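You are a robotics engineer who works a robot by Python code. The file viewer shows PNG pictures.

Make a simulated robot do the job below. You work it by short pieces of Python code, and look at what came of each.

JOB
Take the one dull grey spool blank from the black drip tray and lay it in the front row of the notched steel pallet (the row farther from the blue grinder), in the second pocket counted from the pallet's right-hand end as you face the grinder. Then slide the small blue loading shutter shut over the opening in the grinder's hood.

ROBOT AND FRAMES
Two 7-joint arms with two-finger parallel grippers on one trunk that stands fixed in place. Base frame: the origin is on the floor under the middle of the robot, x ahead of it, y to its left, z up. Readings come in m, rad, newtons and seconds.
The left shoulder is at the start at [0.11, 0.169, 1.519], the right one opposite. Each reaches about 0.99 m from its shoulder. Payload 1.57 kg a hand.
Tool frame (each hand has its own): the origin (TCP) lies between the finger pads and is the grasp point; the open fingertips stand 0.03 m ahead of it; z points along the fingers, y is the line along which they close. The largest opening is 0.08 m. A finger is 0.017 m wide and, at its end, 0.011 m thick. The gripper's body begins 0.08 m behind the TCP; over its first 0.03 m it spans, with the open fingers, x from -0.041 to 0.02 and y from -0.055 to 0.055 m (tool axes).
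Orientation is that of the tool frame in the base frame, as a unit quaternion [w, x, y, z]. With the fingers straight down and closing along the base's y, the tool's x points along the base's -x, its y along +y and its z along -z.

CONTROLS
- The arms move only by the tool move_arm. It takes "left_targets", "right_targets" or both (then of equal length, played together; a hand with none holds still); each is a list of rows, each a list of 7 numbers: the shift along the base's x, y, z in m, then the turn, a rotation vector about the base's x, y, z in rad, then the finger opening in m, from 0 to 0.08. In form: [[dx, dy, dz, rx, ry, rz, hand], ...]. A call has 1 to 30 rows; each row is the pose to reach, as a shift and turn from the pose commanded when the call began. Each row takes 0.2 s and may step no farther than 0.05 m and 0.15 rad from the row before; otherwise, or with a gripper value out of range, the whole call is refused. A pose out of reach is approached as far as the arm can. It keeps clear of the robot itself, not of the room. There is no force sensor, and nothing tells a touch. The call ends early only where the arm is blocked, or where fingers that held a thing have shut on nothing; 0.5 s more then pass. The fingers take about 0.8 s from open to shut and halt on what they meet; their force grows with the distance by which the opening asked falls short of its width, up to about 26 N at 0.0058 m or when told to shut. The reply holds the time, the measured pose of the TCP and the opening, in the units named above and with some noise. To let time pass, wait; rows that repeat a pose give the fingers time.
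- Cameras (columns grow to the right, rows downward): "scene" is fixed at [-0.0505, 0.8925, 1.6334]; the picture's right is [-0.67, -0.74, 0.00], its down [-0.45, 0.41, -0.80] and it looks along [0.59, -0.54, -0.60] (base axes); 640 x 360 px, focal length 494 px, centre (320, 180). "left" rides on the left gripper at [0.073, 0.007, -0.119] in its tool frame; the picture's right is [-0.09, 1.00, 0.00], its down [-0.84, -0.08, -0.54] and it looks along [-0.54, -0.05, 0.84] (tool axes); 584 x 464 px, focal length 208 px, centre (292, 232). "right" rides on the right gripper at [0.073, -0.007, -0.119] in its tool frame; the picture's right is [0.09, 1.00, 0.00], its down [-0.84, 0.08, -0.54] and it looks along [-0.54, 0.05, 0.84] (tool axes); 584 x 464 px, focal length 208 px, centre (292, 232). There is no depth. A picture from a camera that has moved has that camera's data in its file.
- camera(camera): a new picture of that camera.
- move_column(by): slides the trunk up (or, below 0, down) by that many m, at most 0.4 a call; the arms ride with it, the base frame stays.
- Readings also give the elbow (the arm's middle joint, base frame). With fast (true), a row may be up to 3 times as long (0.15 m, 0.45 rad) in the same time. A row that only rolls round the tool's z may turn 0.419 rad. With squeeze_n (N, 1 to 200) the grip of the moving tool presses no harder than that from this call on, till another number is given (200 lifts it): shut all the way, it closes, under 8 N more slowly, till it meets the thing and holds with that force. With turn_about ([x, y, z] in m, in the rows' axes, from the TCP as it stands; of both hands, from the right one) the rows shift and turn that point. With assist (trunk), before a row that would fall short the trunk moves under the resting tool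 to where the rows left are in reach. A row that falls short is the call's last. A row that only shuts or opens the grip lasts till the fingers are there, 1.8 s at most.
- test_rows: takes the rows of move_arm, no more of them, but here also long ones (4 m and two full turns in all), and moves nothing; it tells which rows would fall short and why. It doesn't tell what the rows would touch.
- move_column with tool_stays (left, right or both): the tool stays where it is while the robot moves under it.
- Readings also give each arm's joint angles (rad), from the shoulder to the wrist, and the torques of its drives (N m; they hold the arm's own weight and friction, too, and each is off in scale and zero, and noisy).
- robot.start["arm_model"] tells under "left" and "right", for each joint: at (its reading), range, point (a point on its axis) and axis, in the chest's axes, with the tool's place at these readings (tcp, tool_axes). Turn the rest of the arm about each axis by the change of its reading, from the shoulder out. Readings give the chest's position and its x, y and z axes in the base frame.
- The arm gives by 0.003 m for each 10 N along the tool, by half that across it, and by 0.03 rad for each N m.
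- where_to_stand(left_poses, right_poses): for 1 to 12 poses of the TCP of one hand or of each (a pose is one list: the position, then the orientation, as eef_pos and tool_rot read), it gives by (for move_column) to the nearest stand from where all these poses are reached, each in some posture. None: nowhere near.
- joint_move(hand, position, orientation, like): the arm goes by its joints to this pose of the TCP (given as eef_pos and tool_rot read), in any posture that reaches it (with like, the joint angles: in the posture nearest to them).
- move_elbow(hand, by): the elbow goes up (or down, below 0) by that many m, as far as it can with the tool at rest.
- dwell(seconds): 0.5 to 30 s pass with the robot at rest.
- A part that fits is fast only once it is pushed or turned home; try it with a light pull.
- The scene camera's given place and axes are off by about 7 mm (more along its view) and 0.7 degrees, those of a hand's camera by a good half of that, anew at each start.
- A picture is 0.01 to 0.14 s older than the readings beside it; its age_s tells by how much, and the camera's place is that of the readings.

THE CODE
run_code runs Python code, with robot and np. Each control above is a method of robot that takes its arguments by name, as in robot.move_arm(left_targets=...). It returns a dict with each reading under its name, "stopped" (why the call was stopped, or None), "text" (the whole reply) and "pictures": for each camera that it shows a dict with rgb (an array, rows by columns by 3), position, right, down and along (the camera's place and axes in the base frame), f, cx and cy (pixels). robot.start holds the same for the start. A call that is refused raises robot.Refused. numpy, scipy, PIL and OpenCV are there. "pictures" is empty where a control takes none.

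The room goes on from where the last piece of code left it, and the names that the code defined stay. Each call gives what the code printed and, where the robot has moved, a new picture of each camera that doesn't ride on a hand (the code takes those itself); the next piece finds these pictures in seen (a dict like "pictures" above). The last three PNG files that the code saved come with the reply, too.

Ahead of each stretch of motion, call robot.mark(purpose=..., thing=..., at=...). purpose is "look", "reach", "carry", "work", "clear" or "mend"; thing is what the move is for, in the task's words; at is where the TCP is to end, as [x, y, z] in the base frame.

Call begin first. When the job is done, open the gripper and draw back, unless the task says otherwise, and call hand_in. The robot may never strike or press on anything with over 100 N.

Request:
begin()

```text
The code runs in /workdir/runs/start0.
clock: 0.0
left_eef_pos: [0.6216, 0.3578, 1.2236]
left_tool_rot: [-0.002, -0.001, 1.0, -0.001]
left_width: 0.08
left_joint angles: [1.243, 0.639, -0.562, 0.063, 0.335, -0.651, -0.012]
left_joint torques: [-0.35, 10.39, 2.97, 2.09, -0.04, 0.09, 0.1]
left_elbow: [0.4238, 0.3523, 1.4602]
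right_eef_pos: [0.5949, 0.1047, 1.2486]
right_tool_rot: [-0.001, -0.001, 1.0, -0.001]
right_width: 0.0799
right_joint angles: [0.251, 0.642, -0.482, 0.063, 0.321, -0.67, 0.822]
right_joint torques: [0.28, 8.95, 2.96, 3.83, -0.22, 0.18, 0.1]
right_elbow: [0.4586, -0.0383, 1.4765]
trunk travel left (down, up): [-0.833, 0.057]
chest position: [0.0052, 0.0023, 1.4335]
chest axes: [[1.0, 0.0004, -0.0032], [-0.0004, 1.0, -0.0012], [0.0032, 0.0012, 1.0]]
at 0 s; pictures: scene
```

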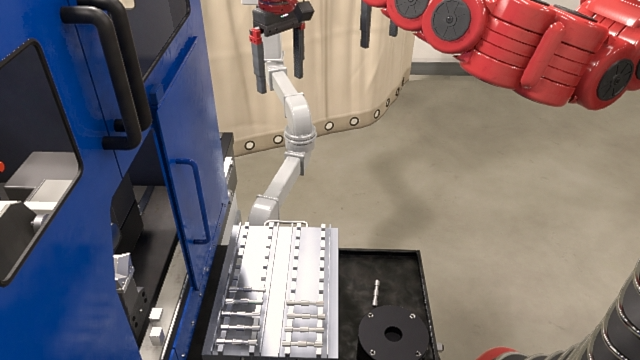

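```python
from PIL import Image
import cv2, pickle
print(robot.start.keys())
print(robot.start['arm_model'])
P={}
for c in ['scene','left','right']:
    r=robot.camera(camera=c)
    p=r['pictures'][c]; P[c]=p
    print(c,{k:v for k,v in p.items() if k!='rgb'})
    Image.fromarray(p['rgb']).resize((p['rgb'].shape[1]*2,p['rgb'].shape[0]*2),Image.LANCZOS).save(f'{c}0.png')
print(r['text'])
```

```text
dict_keys(['stopped', 'text', 'clock', 'left_eef_pos', 'left_tool_rot', 'left_width', 'left_joint angles', 'left_joint torques', 'left_elbow', 'right_eef_pos', 'right_tool_rot', 'right_width', 'right_joint angles', 'right_joint torques', 'right_elbow', 'trunk travel left (down, up)', 'chest position', 'chest axes', 'pictures', 'arm_model'])
{'left': {'at': [1.24215, 0.63827, -0.56235, 0.06301, 0.33458, -0.65118, -0.01152], 'range': [[-2.46091, 2.46091], [-0.41888, 0.64577], [-0.62832, 0.62832], [-0.29671, 0.64577], [-2.86234, 2.86234], [-0.68068, 0.68068], [-3.00197, 3.00197]], 'point': [[0.1052, 0.1675, 0.0861], [0.1345, 0.2523, -0.0616], [0.1957, 0.3371, -0.0255], [0.4185, 0.3514, 0.0289], [0.4718, 0.352, 0.0507], [0.613, 0.3537, 0.0108], [0.6133, 0.3538, -0.0492]], 'axis': [[-0.0032, -0.0012, 1.0], [2.8394, -0.9684, 0.0079], [-0.2238, -0.6408, 1.8813], [0.5411, -3.7708, -1.22], [-0.9255, -0.0103, -0.3786], [0.0348, -2.9998, -0.0033], [-0.0053, -0.0012, 1.0]], 'slides': [False, False, False, False, False, False, False], 'tcp': [0.6141, 0.354, -0.2042], 'tool_axes': [[-1.0, -0.0001, -0.0053], [-0.0001, 1.0, 0.0012], [0.0053, 0.0012, -1.0]]}, 'right': {'at': [0.25203, 0.64263, -0.48258, 0.06318, 0.32132, -0.67038, 0.82188], 'range': [[-2.46091, 2.46091], [-0.41888, 0.64577], [-0.62832, 0.62832], [-0.29671, 0.64577], [-2.86234, 2.86234], [-0.68068, 0.68068], [-3.00197, 3.00197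]], 'point': [[0.1052, -0.1712, 0.0857], [0.1926, -0.1934, -0.0614], [0.2976, -0.193, -0.0231], [0.4551, -0.0395, 0.0434], [0.4904, -0.0013, 0.0682], [0.5865, 0.1023, 0.0337], [0.5868, 0.1023, -0.0263]], 'axis': [[0.0032, 0.0012, -1.0], [-0.7481, -2.9052, -0.0059], [0.6825, -0.172, -1.8721], [2.4124, -2.9751, 1.1528], [0.6127, 0.6633, 0.4297], [2.2006, -2.039, 0.0098], [0.0049, 0.0005, -1.0]], 'slides': [False, False, False, False, False, False, False], 'tcp': [0.5876, 0.1024, -0.1813], 'tool_axes': [[-1.0, -0.0017, -0.0049], [-0.0017, 1.0, 0.0005], [0.0049, 0.0005, -1.0]]}}
scene {'position': array([-0.0505,  0.8925,  1.6334]), 'right': array([-0.6743, -0.7385,  0.    ]), 'down': array([-0.4455,  0.4068, -0.7975]), 'along': array([ 0.5889, -0.5377, -0.6033]), 'f': 494.5, 'cx': 320.0, 'cy': 180.0, 'age_s': 0.064}
left {'position': array([0.5487, 0.3644, 1.3445]), 'right': array([ 0.091 ,  0.9959, -0.0017]), 'down': array([ 0.8382, -0.0757,  0.5401]), 'along': array([ 0.5377, -0.0505, -0.8416]), 'f': 207.9, 'cx': 292.0, 'cy': 232.0, 'age_s': 0.034}
right {'position': array([0.523 , 0.0988, 1.3678]), 'right': array([-0.0948,  0.9955, -0.0027]), 'down': array([0.8383, 0.0812, 0.5391]), 'along': array([ 0.5368,  0.0488, -0.8422]), 'f': 207.9, 'cx': 292.0, 'cy': 232.0, 'age_s': 0.024}
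taken
at 0 s; pictures: scene0.png, left0.png, right0.png
```

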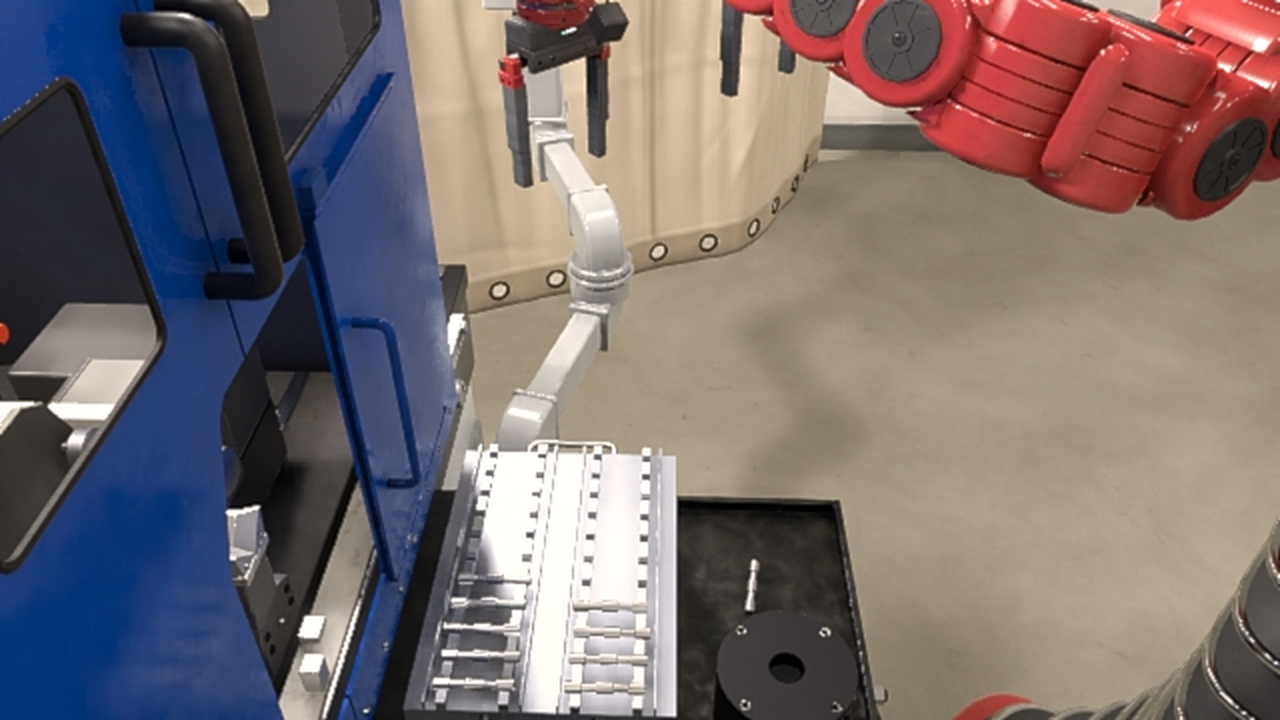

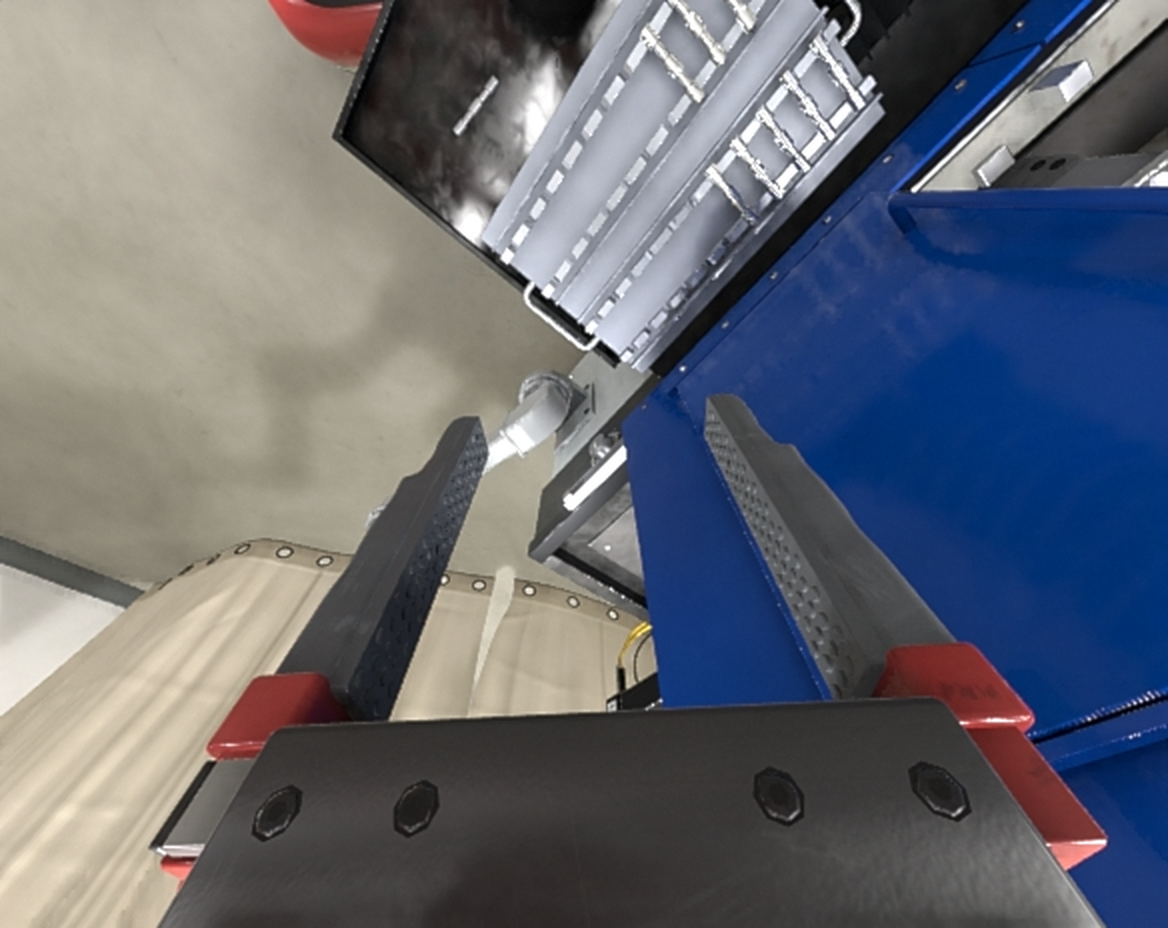

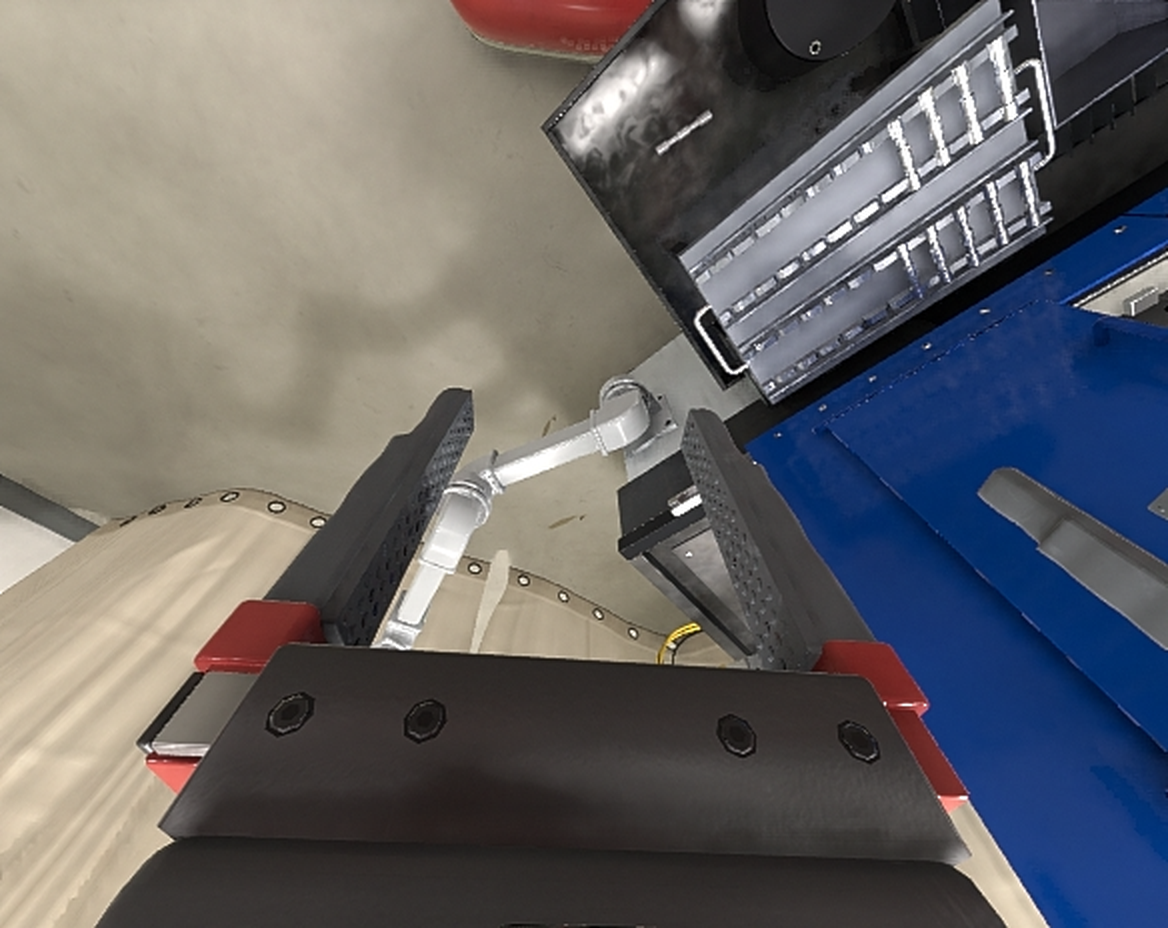

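```python
def crop(p,x0,y0,x1,y1,s,name,grid=10):
    im=Image.fromarray(p['rgb'] if isinstance(p,dict) else p).crop((x0,y0,x1,y1)).resize(((x1-x0)*s,(y1-y0)*s),Image.BICUBIC)
    a=np.array(im).copy()
    if grid:
        for x in range((x0//grid+1)*grid,x1,grid):
            X=int((x-x0)*s); cv2.line(a,(X,0),(X,8),(255,255,0),1); cv2.putText(a,str(x),(X-12,20),0,0.35,(255,255,0),1)
        for y in range((y0//grid+1)*grid,y1,grid):
            Y=int((y-y0)*s); cv2.line(a,(0,Y),(8,Y),(255,255,0),1); cv2.putText(a,str(y),(10,Y+4),0,0.35,(255,255,0),1)
    Image.fromarray(a).save(name)
    return a
def ray(p,u,v):
    d=p['along']+p['right']*(u-p['cx'])/p['f']+p['down']*(v-p['cy'])/p['f']
    return np.array(p['position'],float),d/np.linalg.norm(d)
def proj(p,X):
    d=np.array(X)-p['position']; z=d@p['along']
    return np.array([p['cx']+p['f']*(d@p['right'])/z,p['cy']+p['f']*(d@p['down'])/z]).T
def tri(obs):
    A=np.zeros((3,3));b=np.zeros(3)
    for p,u,v in obs:
        o,d=ray(p,u,v);M=np.eye(3)-np.outer(d,d);A+=M;b+=M@o
    X=np.linalg.solve(A,b)
    return X,[np.round(proj(p,X)-[u,v],1) for p,u,v in obs]
def onz(p,u,v,z):
    o,d=ray(p,u,v);return o+d*(z-o[2])/d[2]
def avgpic(c,n=6):
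    ims=[]
    for i in range(n):
        p=robot.camera(camera=c)['pictures'][c]; ims.append(p['rgb'].astype(float))
    p=dict(p); p['rgb']=np.clip(np.mean(ims,0)+.5,0,255).astype(np.uint8); return p
P0={c:avgpic(c) for c in ['scene','left','right']}
crop(P0['scene'],195,205,445,360,5,'a.png')
crop(P0['left'],155,0,455,200,4,'b.png')
crop(P0['right'],260,0,560,220,4,'c.png')
```

```text
at 0 s; pictures: a.png, b.png, c.png
```

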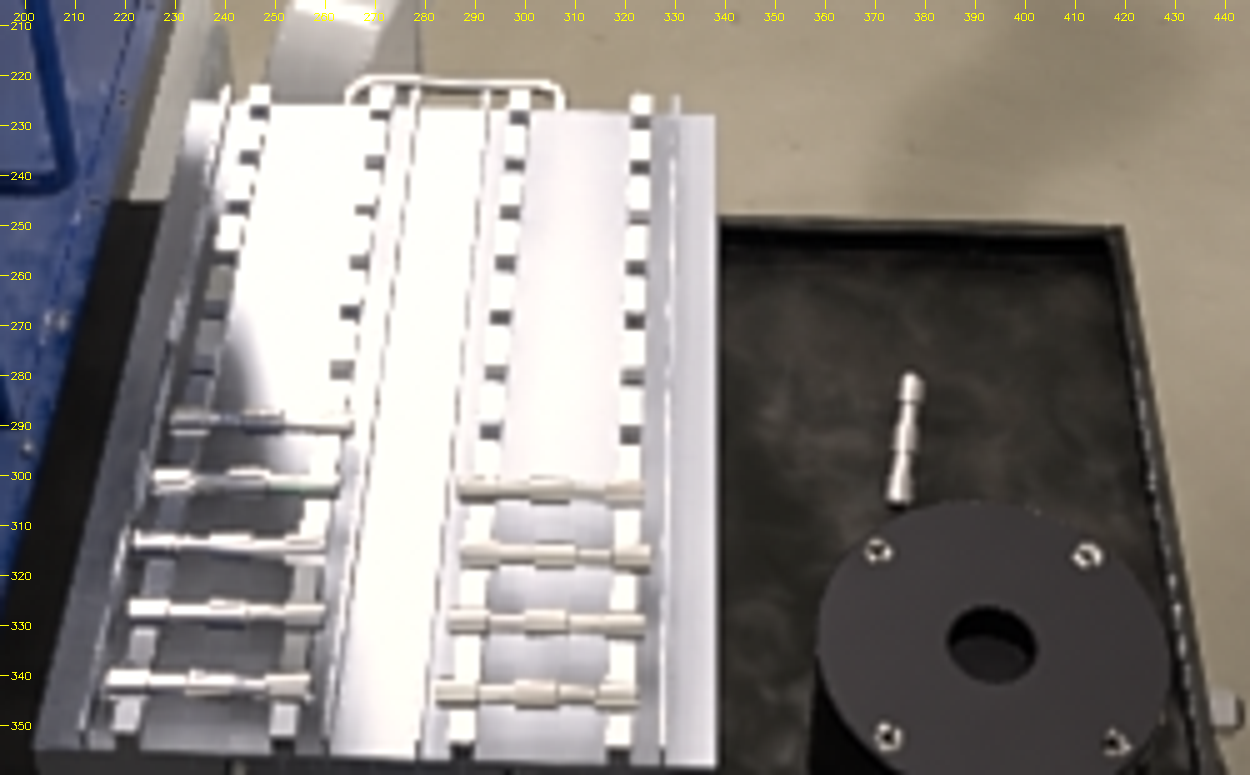

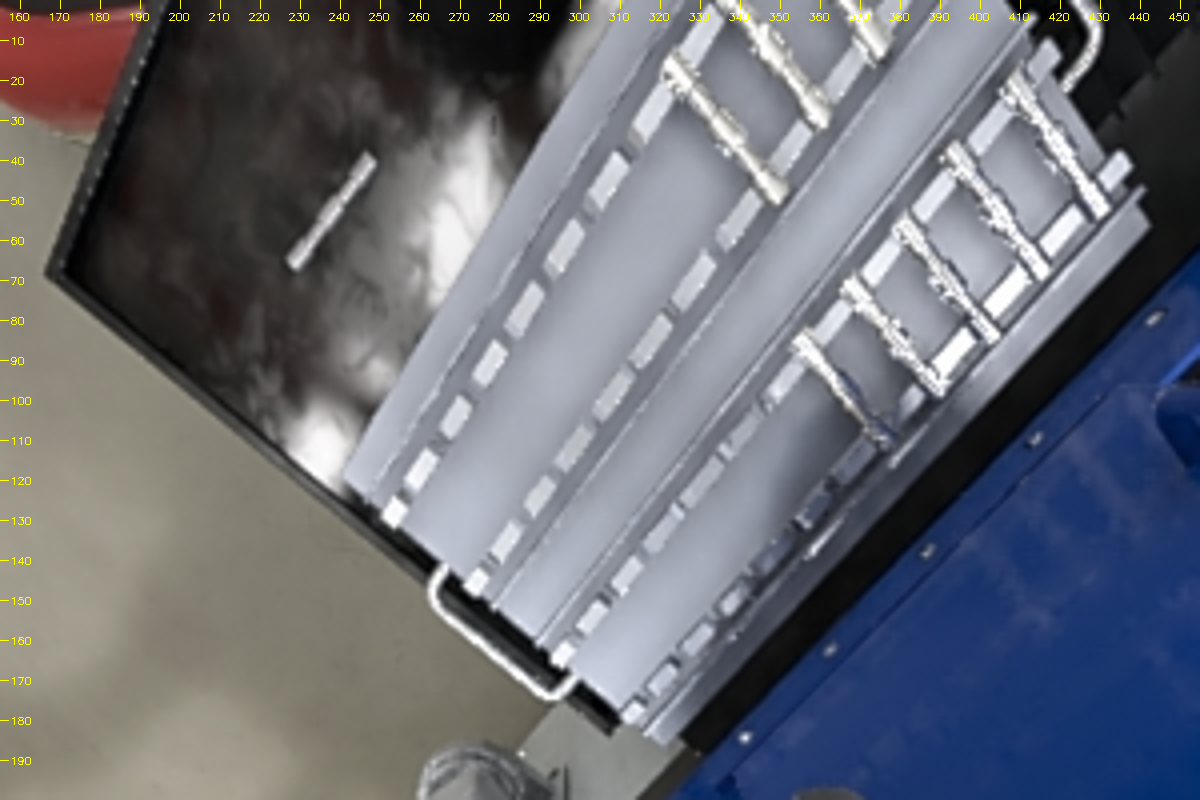

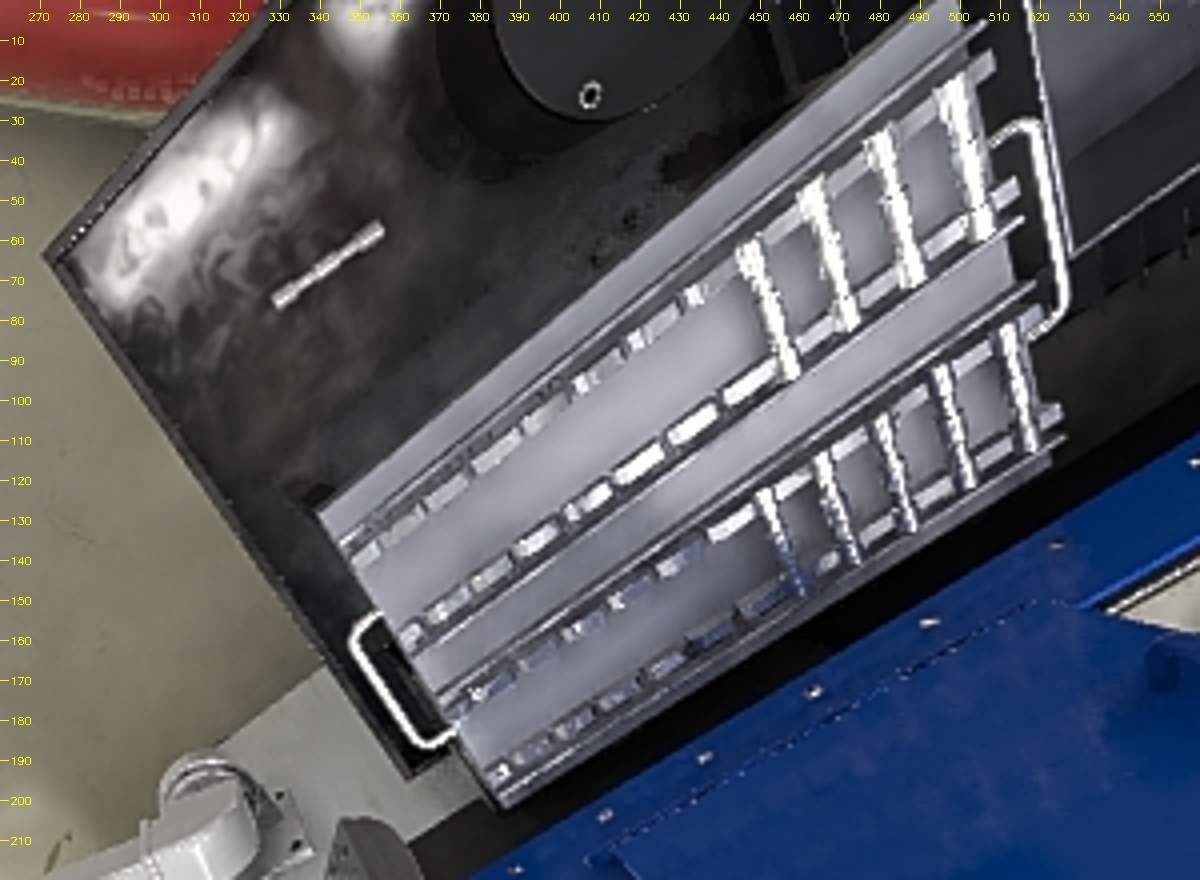

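```python
S,L,R=P0['scene'],P0['left'],P0['right']
s=lambda X,Y:(S,195+X/5,205+Y/5)
l=lambda X,Y:(L,155+X/4,Y/4)
r_=lambda X,Y:(R,260+X/4,Y/4)
pts={
'blank_far':[s(911,377),l(291,268),r_(274,304)],
'blank_near':[s(899,499),l(371,156),r_(383,229)],
'tray corner':[s(1123,227),l(45,277),r_(42,256)],
'pal FR':[s(715,115),l(343,477),r_(317,511)],
'pal BR':[s(191,101),l(668,744),r_(505,809)],
'pal BL':[s(35,750),l(1150,226),r_(1052,462)],
'tooth F0':[s(641,103),l(394,513),r_(366,555)],
'tooth F0in':[s(519,99),l(476,582),r_(408,637)],
'tooth B0in':[s(381,96),l(563,656),r_(458,710)],
'tooth B0':[s(260,95),l(633,712),r_(499,774)],
'sp4 out':[s(644,490),l(672,58),r_(746,243)],
'sp4 in':[s(458,488),l(782,200),r_(792,378)],
'bsp5 f':[s(353,423),l(800,338),r_(764,490)],
'bsp5 b':[s(171,421),l(884,446),r_(803,594)],
'bsp1 f':[s(310,686),l(1012,78),r_(1008,327)],
'bsp1 b':[s(107,682),l(1102,215),r_(1033,451)],
'bolt':[s(878,551),r_(590,95)],
}
for k,o in pts.items():
    X,e=tri(o); print(k,X.round(4),e, tri(o[1:])[0].round(4) if len(o)>2 else '')
crop(S,90,0,260,190,6,'a.png')
crop(S,90,140,260,360,5,'b.png')
crop(L,380,0,584,200,5,'c.png')
```

```text
blank_far [0.4693 0.2015 0.665 ] [array([5.4, 1.3]), array([-0.9,  2.1]), array([3.5, 3.9])] [0.4593 0.1955 0.6251]
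blank_near [0.422  0.2641 0.6651] [array([5.1, 1.3]), array([-0.8,  2.7]), array([3.3, 3.3])] [0.4104 0.2619 0.6284]
tray corner [0.4598 0.0452 0.6753] [array([4.8, 0.8]), array([-1.3,  1.7]), array([4.2, 4.2])] [0.4492 0.0297 0.632 ]
pal FR [0.5825 0.234  0.7848] [array([5.8, 2.6]), array([-1.5,  2. ]), array([4. , 4.7])] [0.5784 0.2298 0.7449]
pal BR [0.7705 0.4244 0.7793] [array([4.6, 4.2]), array([-1.6,  2.5]), array([3.3, 2.9])] [0.7797 0.434  0.7362]
pal BL [0.5078 0.6798 0.7806] [array([4.7, 3.1]), array([-2.3,  2.8]), array([3.8, 2.6])] [0.5012 0.7059 0.7402]
tooth F0 [0.6028 0.2655 0.7991] [array([5.9, 2.5]), array([-0.5,  1.8]), array([3.3, 4.5])] [0.5992 0.2626 0.7697]
tooth F0in [0.6482 0.3074 0.7952] [array([5.5, 3.1]), array([-0.7,  2.7]), array([3.3, 3.3])] [0.6471 0.3071 0.7634]
tooth B0in [0.6965 0.3573 0.7934] [array([5.3, 3.6]), array([-0.9,  1.8]), array([3., 4.])] [0.6984 0.3601 0.7594]
tooth B0 [0.7393 0.4019 0.7922] [array([4.9, 3.8]), array([-0.8,  2. ]), array([2.7, 3.3])] [0.743  0.4066 0.7605]
sp4 out [0.4286 0.4288 0.8007] [array([5.5, 2.3]), array([-2.1,  4.6]), array([4.6, 3.2])] [0.4163 0.4372 0.7647]
sp4 in [0.4833 0.4849 0.7981] [array([5.3, 2.5]), array([-1.4,  3.6]), array([3.7, 2.9])] [0.4751 0.4942 0.7672]
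bsp5 f [0.5401 0.4975 0.7987] [array([4.9, 2.8]), array([-1.4,  2.7]), array([3.4, 3. ])] [0.535  0.5085 0.7655]
bsp5 b [0.5955 0.553  0.7955] [array([5.2, 2.9]), array([0. , 2.3]), array([2.3, 2.8])] [0.5921 0.5596 0.7746]
bsp1 f [0.4485 0.5898 0.7996] [array([4.8, 2.4]), array([-1.7,  3.6]), array([3.6, 2.4])] [0.4398 0.6036 0.771 ]
bsp1 b [0.5034 0.6466 0.7975] [array([5. , 2.9]), array([-1.5,  3.4]), array([3.5, 2.3])] [0.497  0.6635 0.7677]
bolt [0.3717 0.3411 0.7427] [array([5.4, 0.9]), array([1.5, 6.2])]
at 0 s; pictures: a.png, b.png, c.png
```

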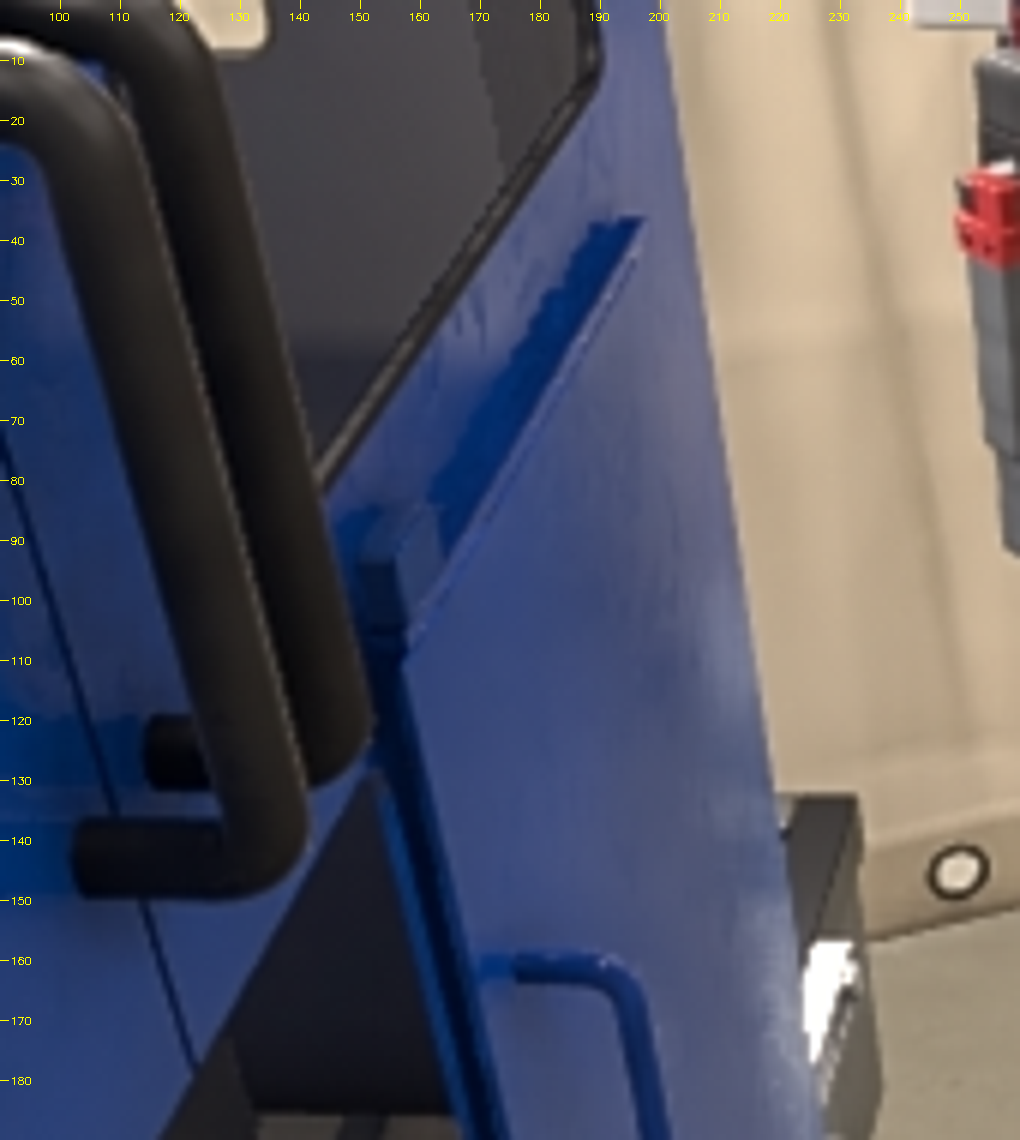

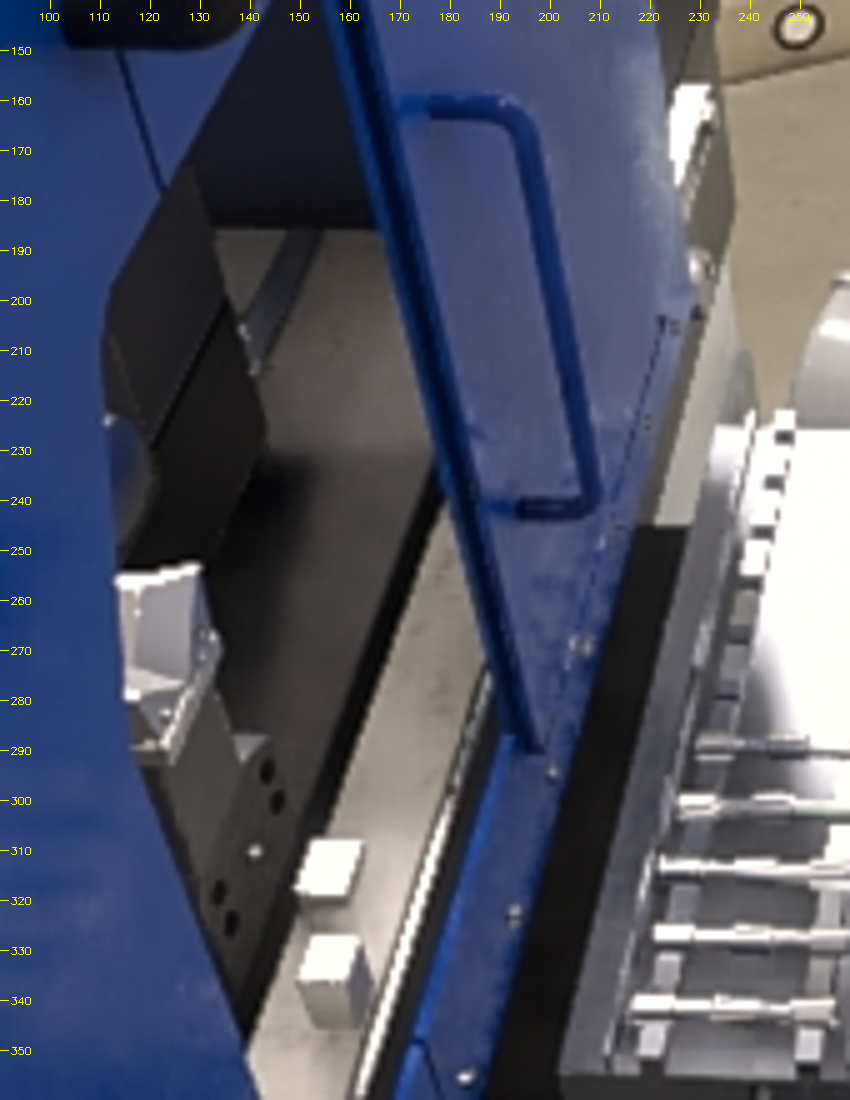

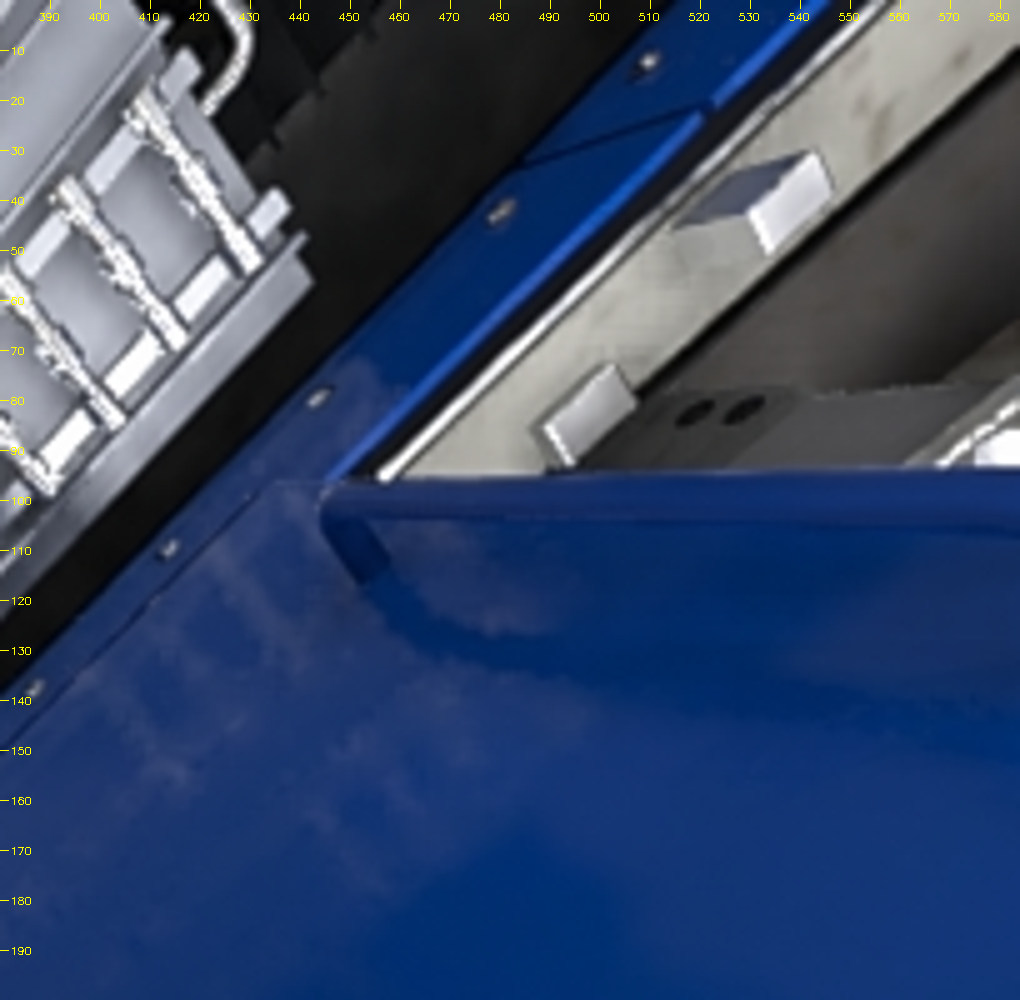

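```python
crop(S,240,0,420,110,7,'a.png')
a=crop(L,200,180,400,280,6,'b.png'); b=crop(R,190,180,390,280,6,'c.png')
Image.fromarray(np.vstack([a,b])).save('b.png')
crop(R,370,100,584,340,5,'c.png')
```

```text
at 0 s; pictures: a.png, b.png, c.png
```

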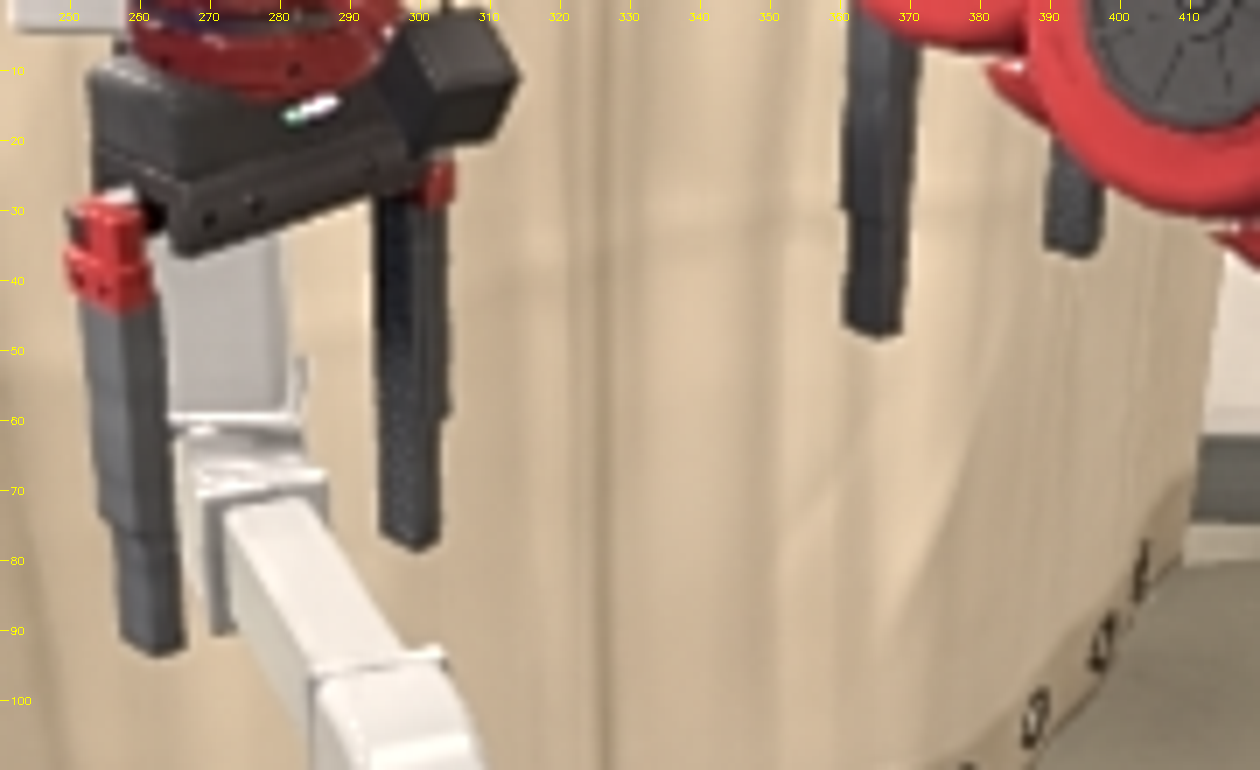

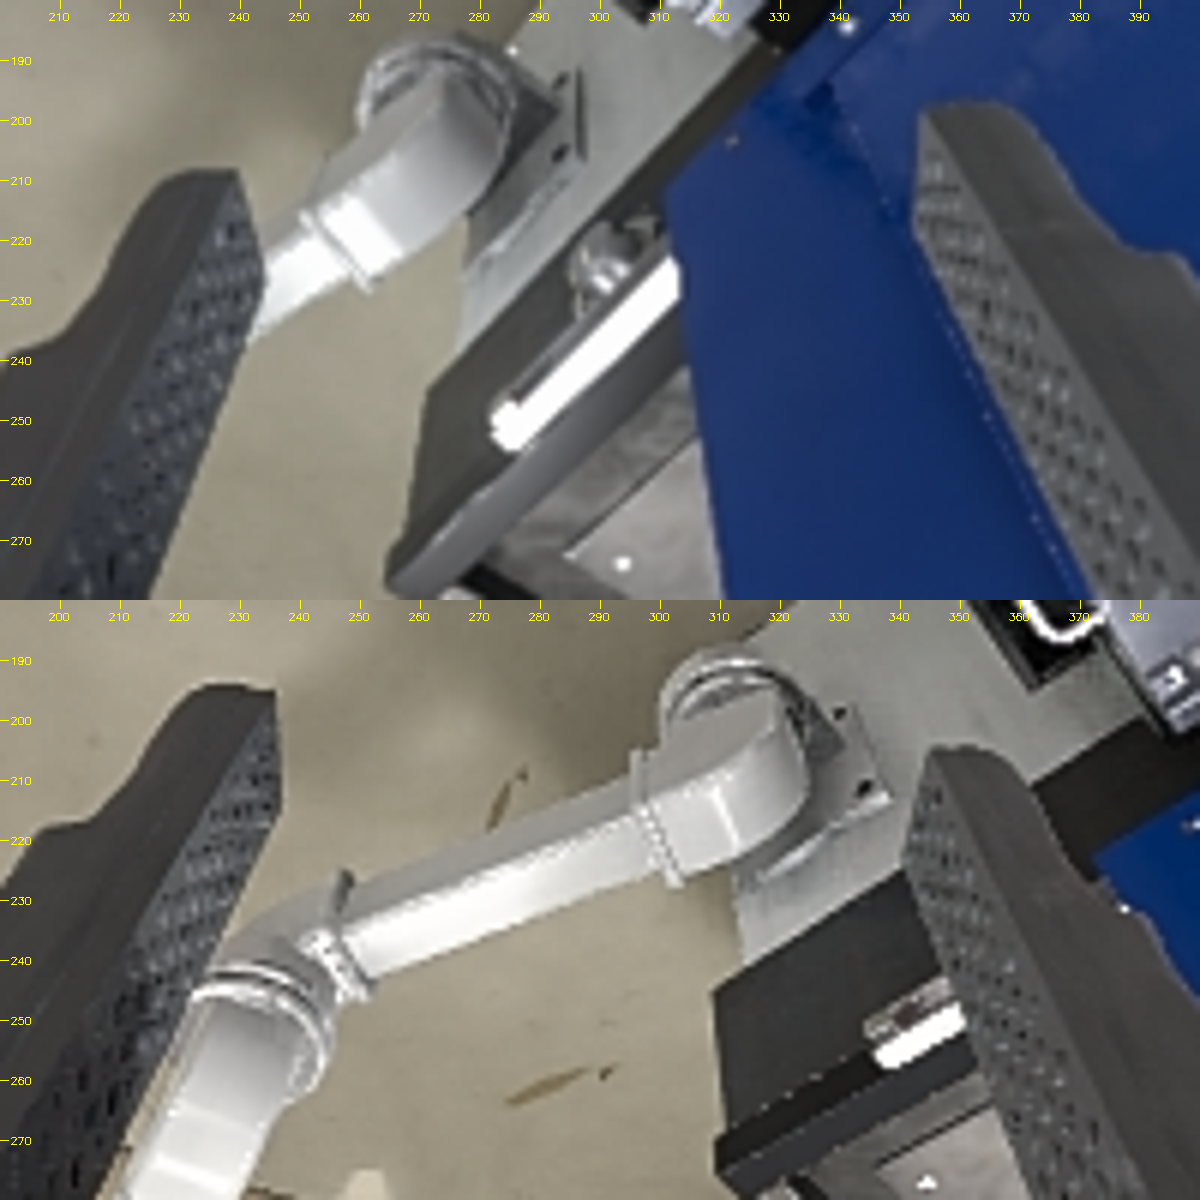

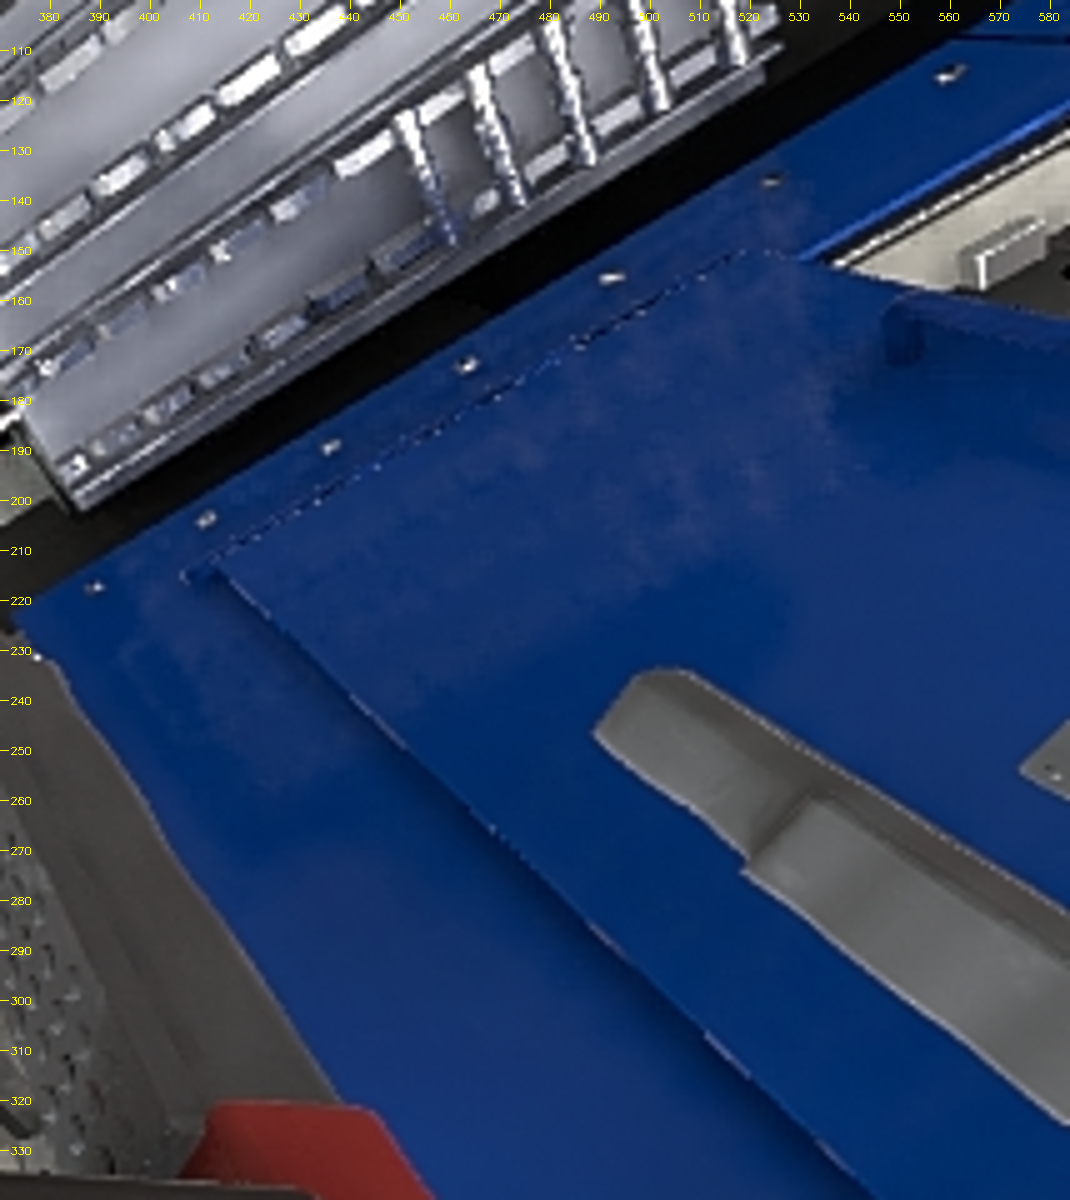

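```python
from scipy.spatial.transform import Rotation as Rot
from scipy.optimize import least_squares
def q2R(q): return Rot.from_quat([q[1],q[2],q[3],q[0]]).as_matrix()
def R2q(M):
    q=Rot.from_matrix(M).as_quat(); return [q[3],q[0],q[1],q[2]]
st=robot.start
S['cam']='scene';L['cam']='left';R['cam']='right'
def toolpt(st,h,p): return np.array(st[h+'_eef_pos'])+q2R(st[h+'_tool_rot'])@np.array(p)
for h,p in (('left',L),('right',R)):
    M=q2R(st[h+'_tool_rot'])
    print(h,M.T@(p['position']-st[h+'_eef_pos']),M.T@p['right'],M.T@p['down'],M.T@p['along'])
    for y in(-.04,.04):
        for x in (.0085,-.0085):
            print(h,x,y,(proj(p,toolpt(st,h,[x,y,.03]))-([200,180] if h=='left' else [190,80]))*6)
for h in('left','right'):
    for y in(.051,.04,-.04,-.051):
        print(h,y,[((proj(S,toolpt(st,h,[x,y,.03]))-[240,0])*7).round() for x in (-.0085,.0085)], [((proj(R,toolpt(st,h,[x,y,.03]))-[370,100])*5).round() for x in (-.0085,.0085)])
for i in range(4):
    r=robot.camera(camera='left'); print(r.keys(), r['pictures']['left']['position'], r['pictures']['left']['along'])
```

```text
left [ 0.07336994  0.00650475 -0.12062056] [-9.29936978e-02  9.95717047e-01 -6.59604442e-04] [-0.83587905 -0.07845747 -0.543294  ] [-0.54096189 -0.04989752  0.83954307]
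left 0.0085 -0.04 [244.67056405 129.61407806]
left -0.0085 -0.04 [272.39664498 241.72899703]
left 0.0085 0.04 [858.5179443   76.08745836]
left -0.0085 0.04 [853.50911364 193.7609753 ]
right [ 0.07215014 -0.00599419 -0.11904406] [9.28052124e-02 9.95691202e-01 8.96414011e-04] [-0.83737961  0.07844429 -0.54093532] [-0.53858143  0.04940784  0.84102641]
right 0.0085 -0.04 [299.00418716 675.14554573]
right -0.0085 -0.04 [304.37647787 794.38636776]
right 0.0085 0.04 [920.3578416  729.27855342]
right -0.0085 0.04 [892.34824301 842.86665095]
left 0.051 [array([181., 703.]), array([220., 725.])] [array([1027.,  758.]), array([1096.,  692.])]
left 0.04 [array([213., 690.]), array([252., 712.])] [array([978., 755.]), array([1046.,  688.])]
left -0.04 [array([438., 599.]), array([478., 619.])] [array([618., 726.]), array([671., 657.])]
left -0.051 [array([467., 587.]), array([507., 607.])] [array([567., 722.]), array([618., 653.])]
right 0.051 [array([907., 387.]), array([949., 404.])] [array([-91., 608.]), array([-64., 514.])]
right 0.04 [array([932., 377.]), array([974., 394.])] [array([-156.,  602.]), array([-133.,  508.])]
right -0.04 [array([1106.,  307.]), array([1148.,  323.])] [array([-646.,  562.]), array([-651.,  463.])]
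right -0.051 [array([1129.,  298.]), array([1171.,  314.])] [array([-716.,  556.]), array([-724.,  456.])]
dict_keys(['stopped', 'text', 'taken', 'pictures']) [0.5487 0.3644 1.3445] [ 0.5377 -0.0505 -0.8416]
dict_keys(['stopped', 'text', 'taken', 'pictures']) [0.5487 0.3644 1.3445] [ 0.5377 -0.0505 -0.8416]
dict_keys(['stopped', 'text', 'taken', 'pictures']) [0.5487 0.3644 1.3445] [ 0.5377 -0.0505 -0.8416]
dict_keys(['stopped', 'text', 'taken', 'pictures']) [0.5487 0.3644 1.3445] [ 0.5377 -0.0505 -0.8416]
at 0 s; pictures: none, as the robot has not moved
```

```python
sb=lambda X,Y:(S,90+X/5,140+Y/5)
lc=lambda X,Y:(L,380+X/5,Y/5)
rc=lambda X,Y:(R,370+X/5,100+Y/5)
lf=lambda X,Y:(L,200+X/6,180+Y/6)
rf=lambda X,Y:(R,190+X/6,80+Y/6)
sf=lambda X,Y:(S,240+X/7,Y/7)
pts.update({
'scr0':[sb(466,1077),lc(649,62)],
'scr1':[sb(515,915),lc(501,213),rc(949,74)],
'scr2':[sb(553,774),lc(319,398),rc(772,181)],
'scr3':[lc(169,549),rc(612,277)],
'scr4':[lc(35,689),rc(467,365)],
'scr5':[l(830,650),rc(331,447)],
'scr6':[lf(848,27),rc(206,519)],
'scr7':[lf(732,141),rc(95,587)],
'hole1':[lf(560,80),rf(840,713)],
'hole2':[lf(560,153),rf(864,789)],
'dot':[lf(623,563),rf(928,1183)],
'corner':[lf(428,390),rf(713,992)],
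})
known=[]  # (obs, hand pose, local point)
def kp(o,h,p,st=st): known.append((o,np.array(st[h+'_eef_pos']),q2R(st[h+'_tool_rot']),np.array(p)))
kp(lf(237,171),'left',[.0085,-.04,.03]);kp(lf(265,275),'left',[-.0085,-.04,.03]);kp(lf(920,107),'left',[.0085,.04,.03]);kp(lf(913,228),'left',[-.0085,.04,.03])
kp(rf(275,690),'right',[.0085,-.04,.03]);kp(rf(280,810),'right',[-.0085,-.04,.03]);kp(rf(930,748),'right',[.0085,.04,.03]);kp(rf(903,862),'right',[-.0085,.04,.03])
kp(sf(154,645),'left',[0,.0455,.03]);kp(sf(410,540),'left',[0,-.0455,.03]);kp(sf(873,329),'right',[0,.0455,.03]);kp(sf(1072,248),'right',[0,-.0455,.03])
kp(rc(1020,770),'left',[-.0085,.04,.03]);kp(rc(690,670),'left',[.0085,-.04,.03])
CAMS=['scene','left','right']
def corr(p,c):
    A=np.array([p['right'],p['down'],p['along']]).T
    U,_,Vt=np.linalg.svd(A);A=U@Vt
    B=A@Rot.from_rotvec(c[3:6]).as_matrix()
    q=dict(p);q['position']=p['position']+A@c[:3];q['right'],q['down'],q['along']=B.T;q['f']=p['f']*(1+c[6])
    return q
def BA(pts,known,extra=None,fs=1e-4,verbose=True):
    names=list(pts)
    X0=np.array([tri(pts[n])[0] for n in names])
    sig=np.array([[.007,.007,.012,.012,.012,.012,fs],[.004,.004,.007,.007,.007,.007,fs],[.004,.004,.007,.007,.007,.007,fs]])
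    def res(x):
        C=x[:21].reshape(3,7);t=x[21:23];X=x[23:].reshape(-1,3);cache={}
        def cp(p):
            if id(p) not in cache: cache[id(p)]=corr(p,C[CAMS.index(p['cam'])])
            return cache[id(p)]
        r=[(C/sig).ravel(),t/np.array([.001,.002])]
        for n,Xi in zip(names,X):
            for p,u,v in pts[n]: r.append((proj(cp(p),Xi)-[u,v])/.5)
        for (p,u,v),o,M,q in known:
            r.append((proj(cp(p),o+M@(q+[0,np.sign(q[1])*t[0],t[1]]))-[u,v])/.9)
        if extra: r.append(extra(dict(zip(names,X))))
        return np.concatenate(r)
    sol=least_squares(res,np.r_[np.zeros(23),X0.ravel()],loss='soft_l1',f_scale=2,x_scale=.01)
    x=sol.x;C=x[:21].reshape(3,7);X=dict(zip(names,x[23:].reshape(-1,3)))
    sd=np.sqrt(np.diag(np.linalg.inv(sol.jac.T@sol.jac)))
    if verbose:
        print('cost',sol.cost,len(sol.fun),len(x));print(C.round(4),x[21:23]);print(sd[:21].reshape(3,7).round(4))
        for i,n in enumerate(names): print(n,X[n].round(4),sd[23+3*i:26+3*i].round(4),[list((proj(corr(p,C[CAMS.index(p['cam'])]),X[n])-[u,v]).round(1)) for p,u,v in pts[n]])
        k=len(known)*2; e=len(extra(X)) if extra else 0
        print(sol.fun[len(sol.fun)-k-e:].round(1))
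    return dict(zip(CAMS,C)),X
np.set_printoptions(suppress=True,linewidth=170,legacy='1.25') if np.__version__>='2' else np.set_printoptions(suppress=True,linewidth=170)
def extra(X):
    r=[]
    for g,sg in ((['pal FR','pal BR','pal BL'],.001),(['tooth F0','tooth F0in','tooth B0in','tooth B0'],.001),(['scr%d'%i for i in range(8)],.0005),(['blank_far','blank_near'],.001),(['sp4 out','sp4 in','bsp5 f','bsp5 b','bsp1 f','bsp1 b'],.001)):
        z=np.array([X[n][2] for n in g]);r+=list((z-z.mean())/sg)
    return np.array(r)
C,X=BA(pts,known,extra)
C2,X2=BA(pts,known,extra,fs=.03,verbose=False);print(C2,X2['blank_far'],X2['tooth F0'])
```

```text
cost 226.572063198861 226 110
[[ 0.0041  0.0213 -0.0096  0.0026  0.0121  0.0068  0.    ]
 [-0.0011 -0.0051  0.0117 -0.0033 -0.0141  0.0039  0.    ]
 [ 0.0008 -0.0026  0.0031 -0.0088  0.0003  0.0003 -0.    ]] [ 0.00080975 -0.00289571]
[[0.0042 0.006  0.006  0.0054 0.0042 0.003  0.0001]
 [0.0007 0.0015 0.0022 0.0045 0.0038 0.0028 0.0001]
 [0.0007 0.0014 0.0022 0.0043 0.0035 0.0022 0.0001]]
blank_far [0.4653 0.1946 0.6372] [0.0026 0.0019 0.0054] [[0.1, -0.2], [0.4, -0.0], [-0.2, -0.1]]
blank_near [0.4172 0.2591 0.6372] [0.0026 0.0019 0.0054] [[-0.2, -0.2], [0.4, 0.2], [-0.4, -0.7]]
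tray corner [0.4543 0.0326 0.6438] [0.0027 0.0024 0.0059] [[-0.2, -0.1], [0.1, 0.2], [-0.1, -0.4]]
pal FR [0.5808 0.2279 0.7631] [0.0021 0.0017 0.0045] [[0.2, 0.5], [-0.4, -0.1], [0.3, 0.8]]
pal BR [0.7711 0.4192 0.7637] [0.0029 0.0021 0.0045] [[-0.1, 0.9], [-0.3, 0.8], [-0.1, -0.4]]
pal BL [0.5081 0.6799 0.7618] [0.0023 0.0032 0.0045] [[-0.3, -1.3], [1.0, -1.3], [-1.3, 0.1]]
tooth F0 [0.6013 0.2601 0.7792] [0.0021 0.0016 0.0043] [[0.4, 0.1], [0.5, -0.4], [-0.4, 0.6]]
tooth F0in [0.6467 0.3023 0.7788] [0.0022 0.0017 0.0043] [[0.3, -0.2], [0.3, 0.5], [0.1, -0.4]]
tooth B0in [0.6956 0.3524 0.7789] [0.0024 0.0018 0.0043] [[0.4, 0.0], [0.2, -0.2], [-0.0, 0.5]]
tooth B0 [0.7384 0.3968 0.779 ] [0.0026 0.002  0.0043] [[0.2, -0.1], [0.5, 0.2], [-0.2, -0.1]]
sp4 out [0.425  0.428  0.7778] [0.0021 0.0018 0.0042] [[-0.4, 0.2], [-0.3, 0.3], [0.1, -0.4]]
sp4 in [0.4814 0.4839 0.7773] [0.002  0.0021 0.0042] [[-0.3, -0.4], [0.5, -0.2], [-0.7, -0.4]]
bsp5 f [0.5395 0.4958 0.778 ] [0.0021 0.0021 0.0042] [[-0.5, -0.0], [0.3, -0.4], [-1.3, -0.1]]
bsp5 b [0.596  0.5514 0.7772] [0.0022 0.0026 0.0042] [[-0.1, -0.6], [2.2, -0.5], [-2.0, -0.2]]
bsp1 f [0.4473 0.5902 0.7772] [0.0021 0.0026 0.0042] [[-0.7, -0.6], [0.6, -0.8], [-2.4, -0.2]]
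bsp1 b [0.5036 0.6469 0.7769] [0.0022 0.003  0.0042] [[-0.3, -0.8], [1.2, -0.5], [-2.2, -0.3]]
bolt [0.3629 0.3419 0.7201] [0.0024 0.0018 0.0047] [[-0.1, -0.0], [-0.0, -0.1]]
scr0 [0.4702 0.7271 0.8439] [0.0022 0.0033 0.0039] [[0.7, 0.9], [0.2, 0.6]]
scr1 [0.503  0.6877 0.8439] [0.002  0.0031 0.004 ] [[0.3, 9.0], [-2.9, 0.1], [1.7, 1.4]]
scr2 [0.5508 0.6411 0.8438] [0.0019 0.0029 0.004 ] [[0.3, 8.5], [-2.2, 0.2], [1.5, 1.4]]
scr3 [0.5955 0.5975 0.8434] [0.002 0.003 0.004] [[-1.2, 0.0], [3.2, 0.4]]
scr4 [0.643  0.551  0.8434] [0.0021 0.0029 0.004 ] [[-1.3, -0.0], [2.9, 0.4]]
scr5 [0.6908 0.5029 0.8434] [0.0023 0.0028 0.004 ] [[-1.2, 0.1], [2.7, 0.3]]
scr6 [0.7383 0.4551 0.8434] [0.0026 0.0032 0.004 ] [[-1.6, -0.1], [2.7, 0.6]]
scr7 [0.7848 0.4075 0.8434] [0.0029 0.0028 0.004 ] [[-1.3, 0.1], [2.1, 0.3]]
hole1 [0.9207 0.3211 0.4273] [0.0074 0.0035 0.015 ] [[0.0, 0.1], [0.0, -0.1]]
hole2 [0.9255 0.3214 0.5487] [0.0065 0.0031 0.0117] [[0.0, 0.3], [0.0, -0.4]]
dot [1.0623 0.3458 0.8086] [0.0065 0.0026 0.007 ] [[0.0, 0.3], [0.0, -0.3]]
corner [1.0452 0.2199 0.6498] [0.0075 0.0028 0.01  ] [[0.0, 0.4], [0.0, -0.4]]
[-0.2 -0.9  0.6  1.9  0.5 -0.8  0.3  0.4 -0.2 -0.2  0.2  0.2  0.3 -0.5 -0.2 -0.1  0.2 -1.4  0.6 -1.  -0.  -0.3  0.1  0.2 -1.9 -0.5  0.3 -0.3  0.2  0.8 -1.1  0.3 -0.2
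 -0.1  0.   0.6  0.7  0.5 -0.4 -0.4 -0.3 -0.4 -0.3 -0.   0.   0.4 -0.1  0.6 -0.2 -0.2 -0.5]
{'scene': array([ 0.00149083,  0.02024885, -0.01117515,  0.00141324,  0.01520108,  0.00494881, -0.0037531 ]), 'left': array([-0.00138613, -0.004713  ,  0.01326968, -0.00264792, -0.01216705,  0.00378421, -0.01495356]), 'right': array([ 0.00107007, -0.00261441,  0.00710991, -0.0101007 , -0.00152116, -0.00013866, -0.02262189])} [0.46112021 0.19452989 0.63817748] [0.59844743 0.26055709 0.78035692]
at 0 s; pictures: none, as the robot has not moved
```

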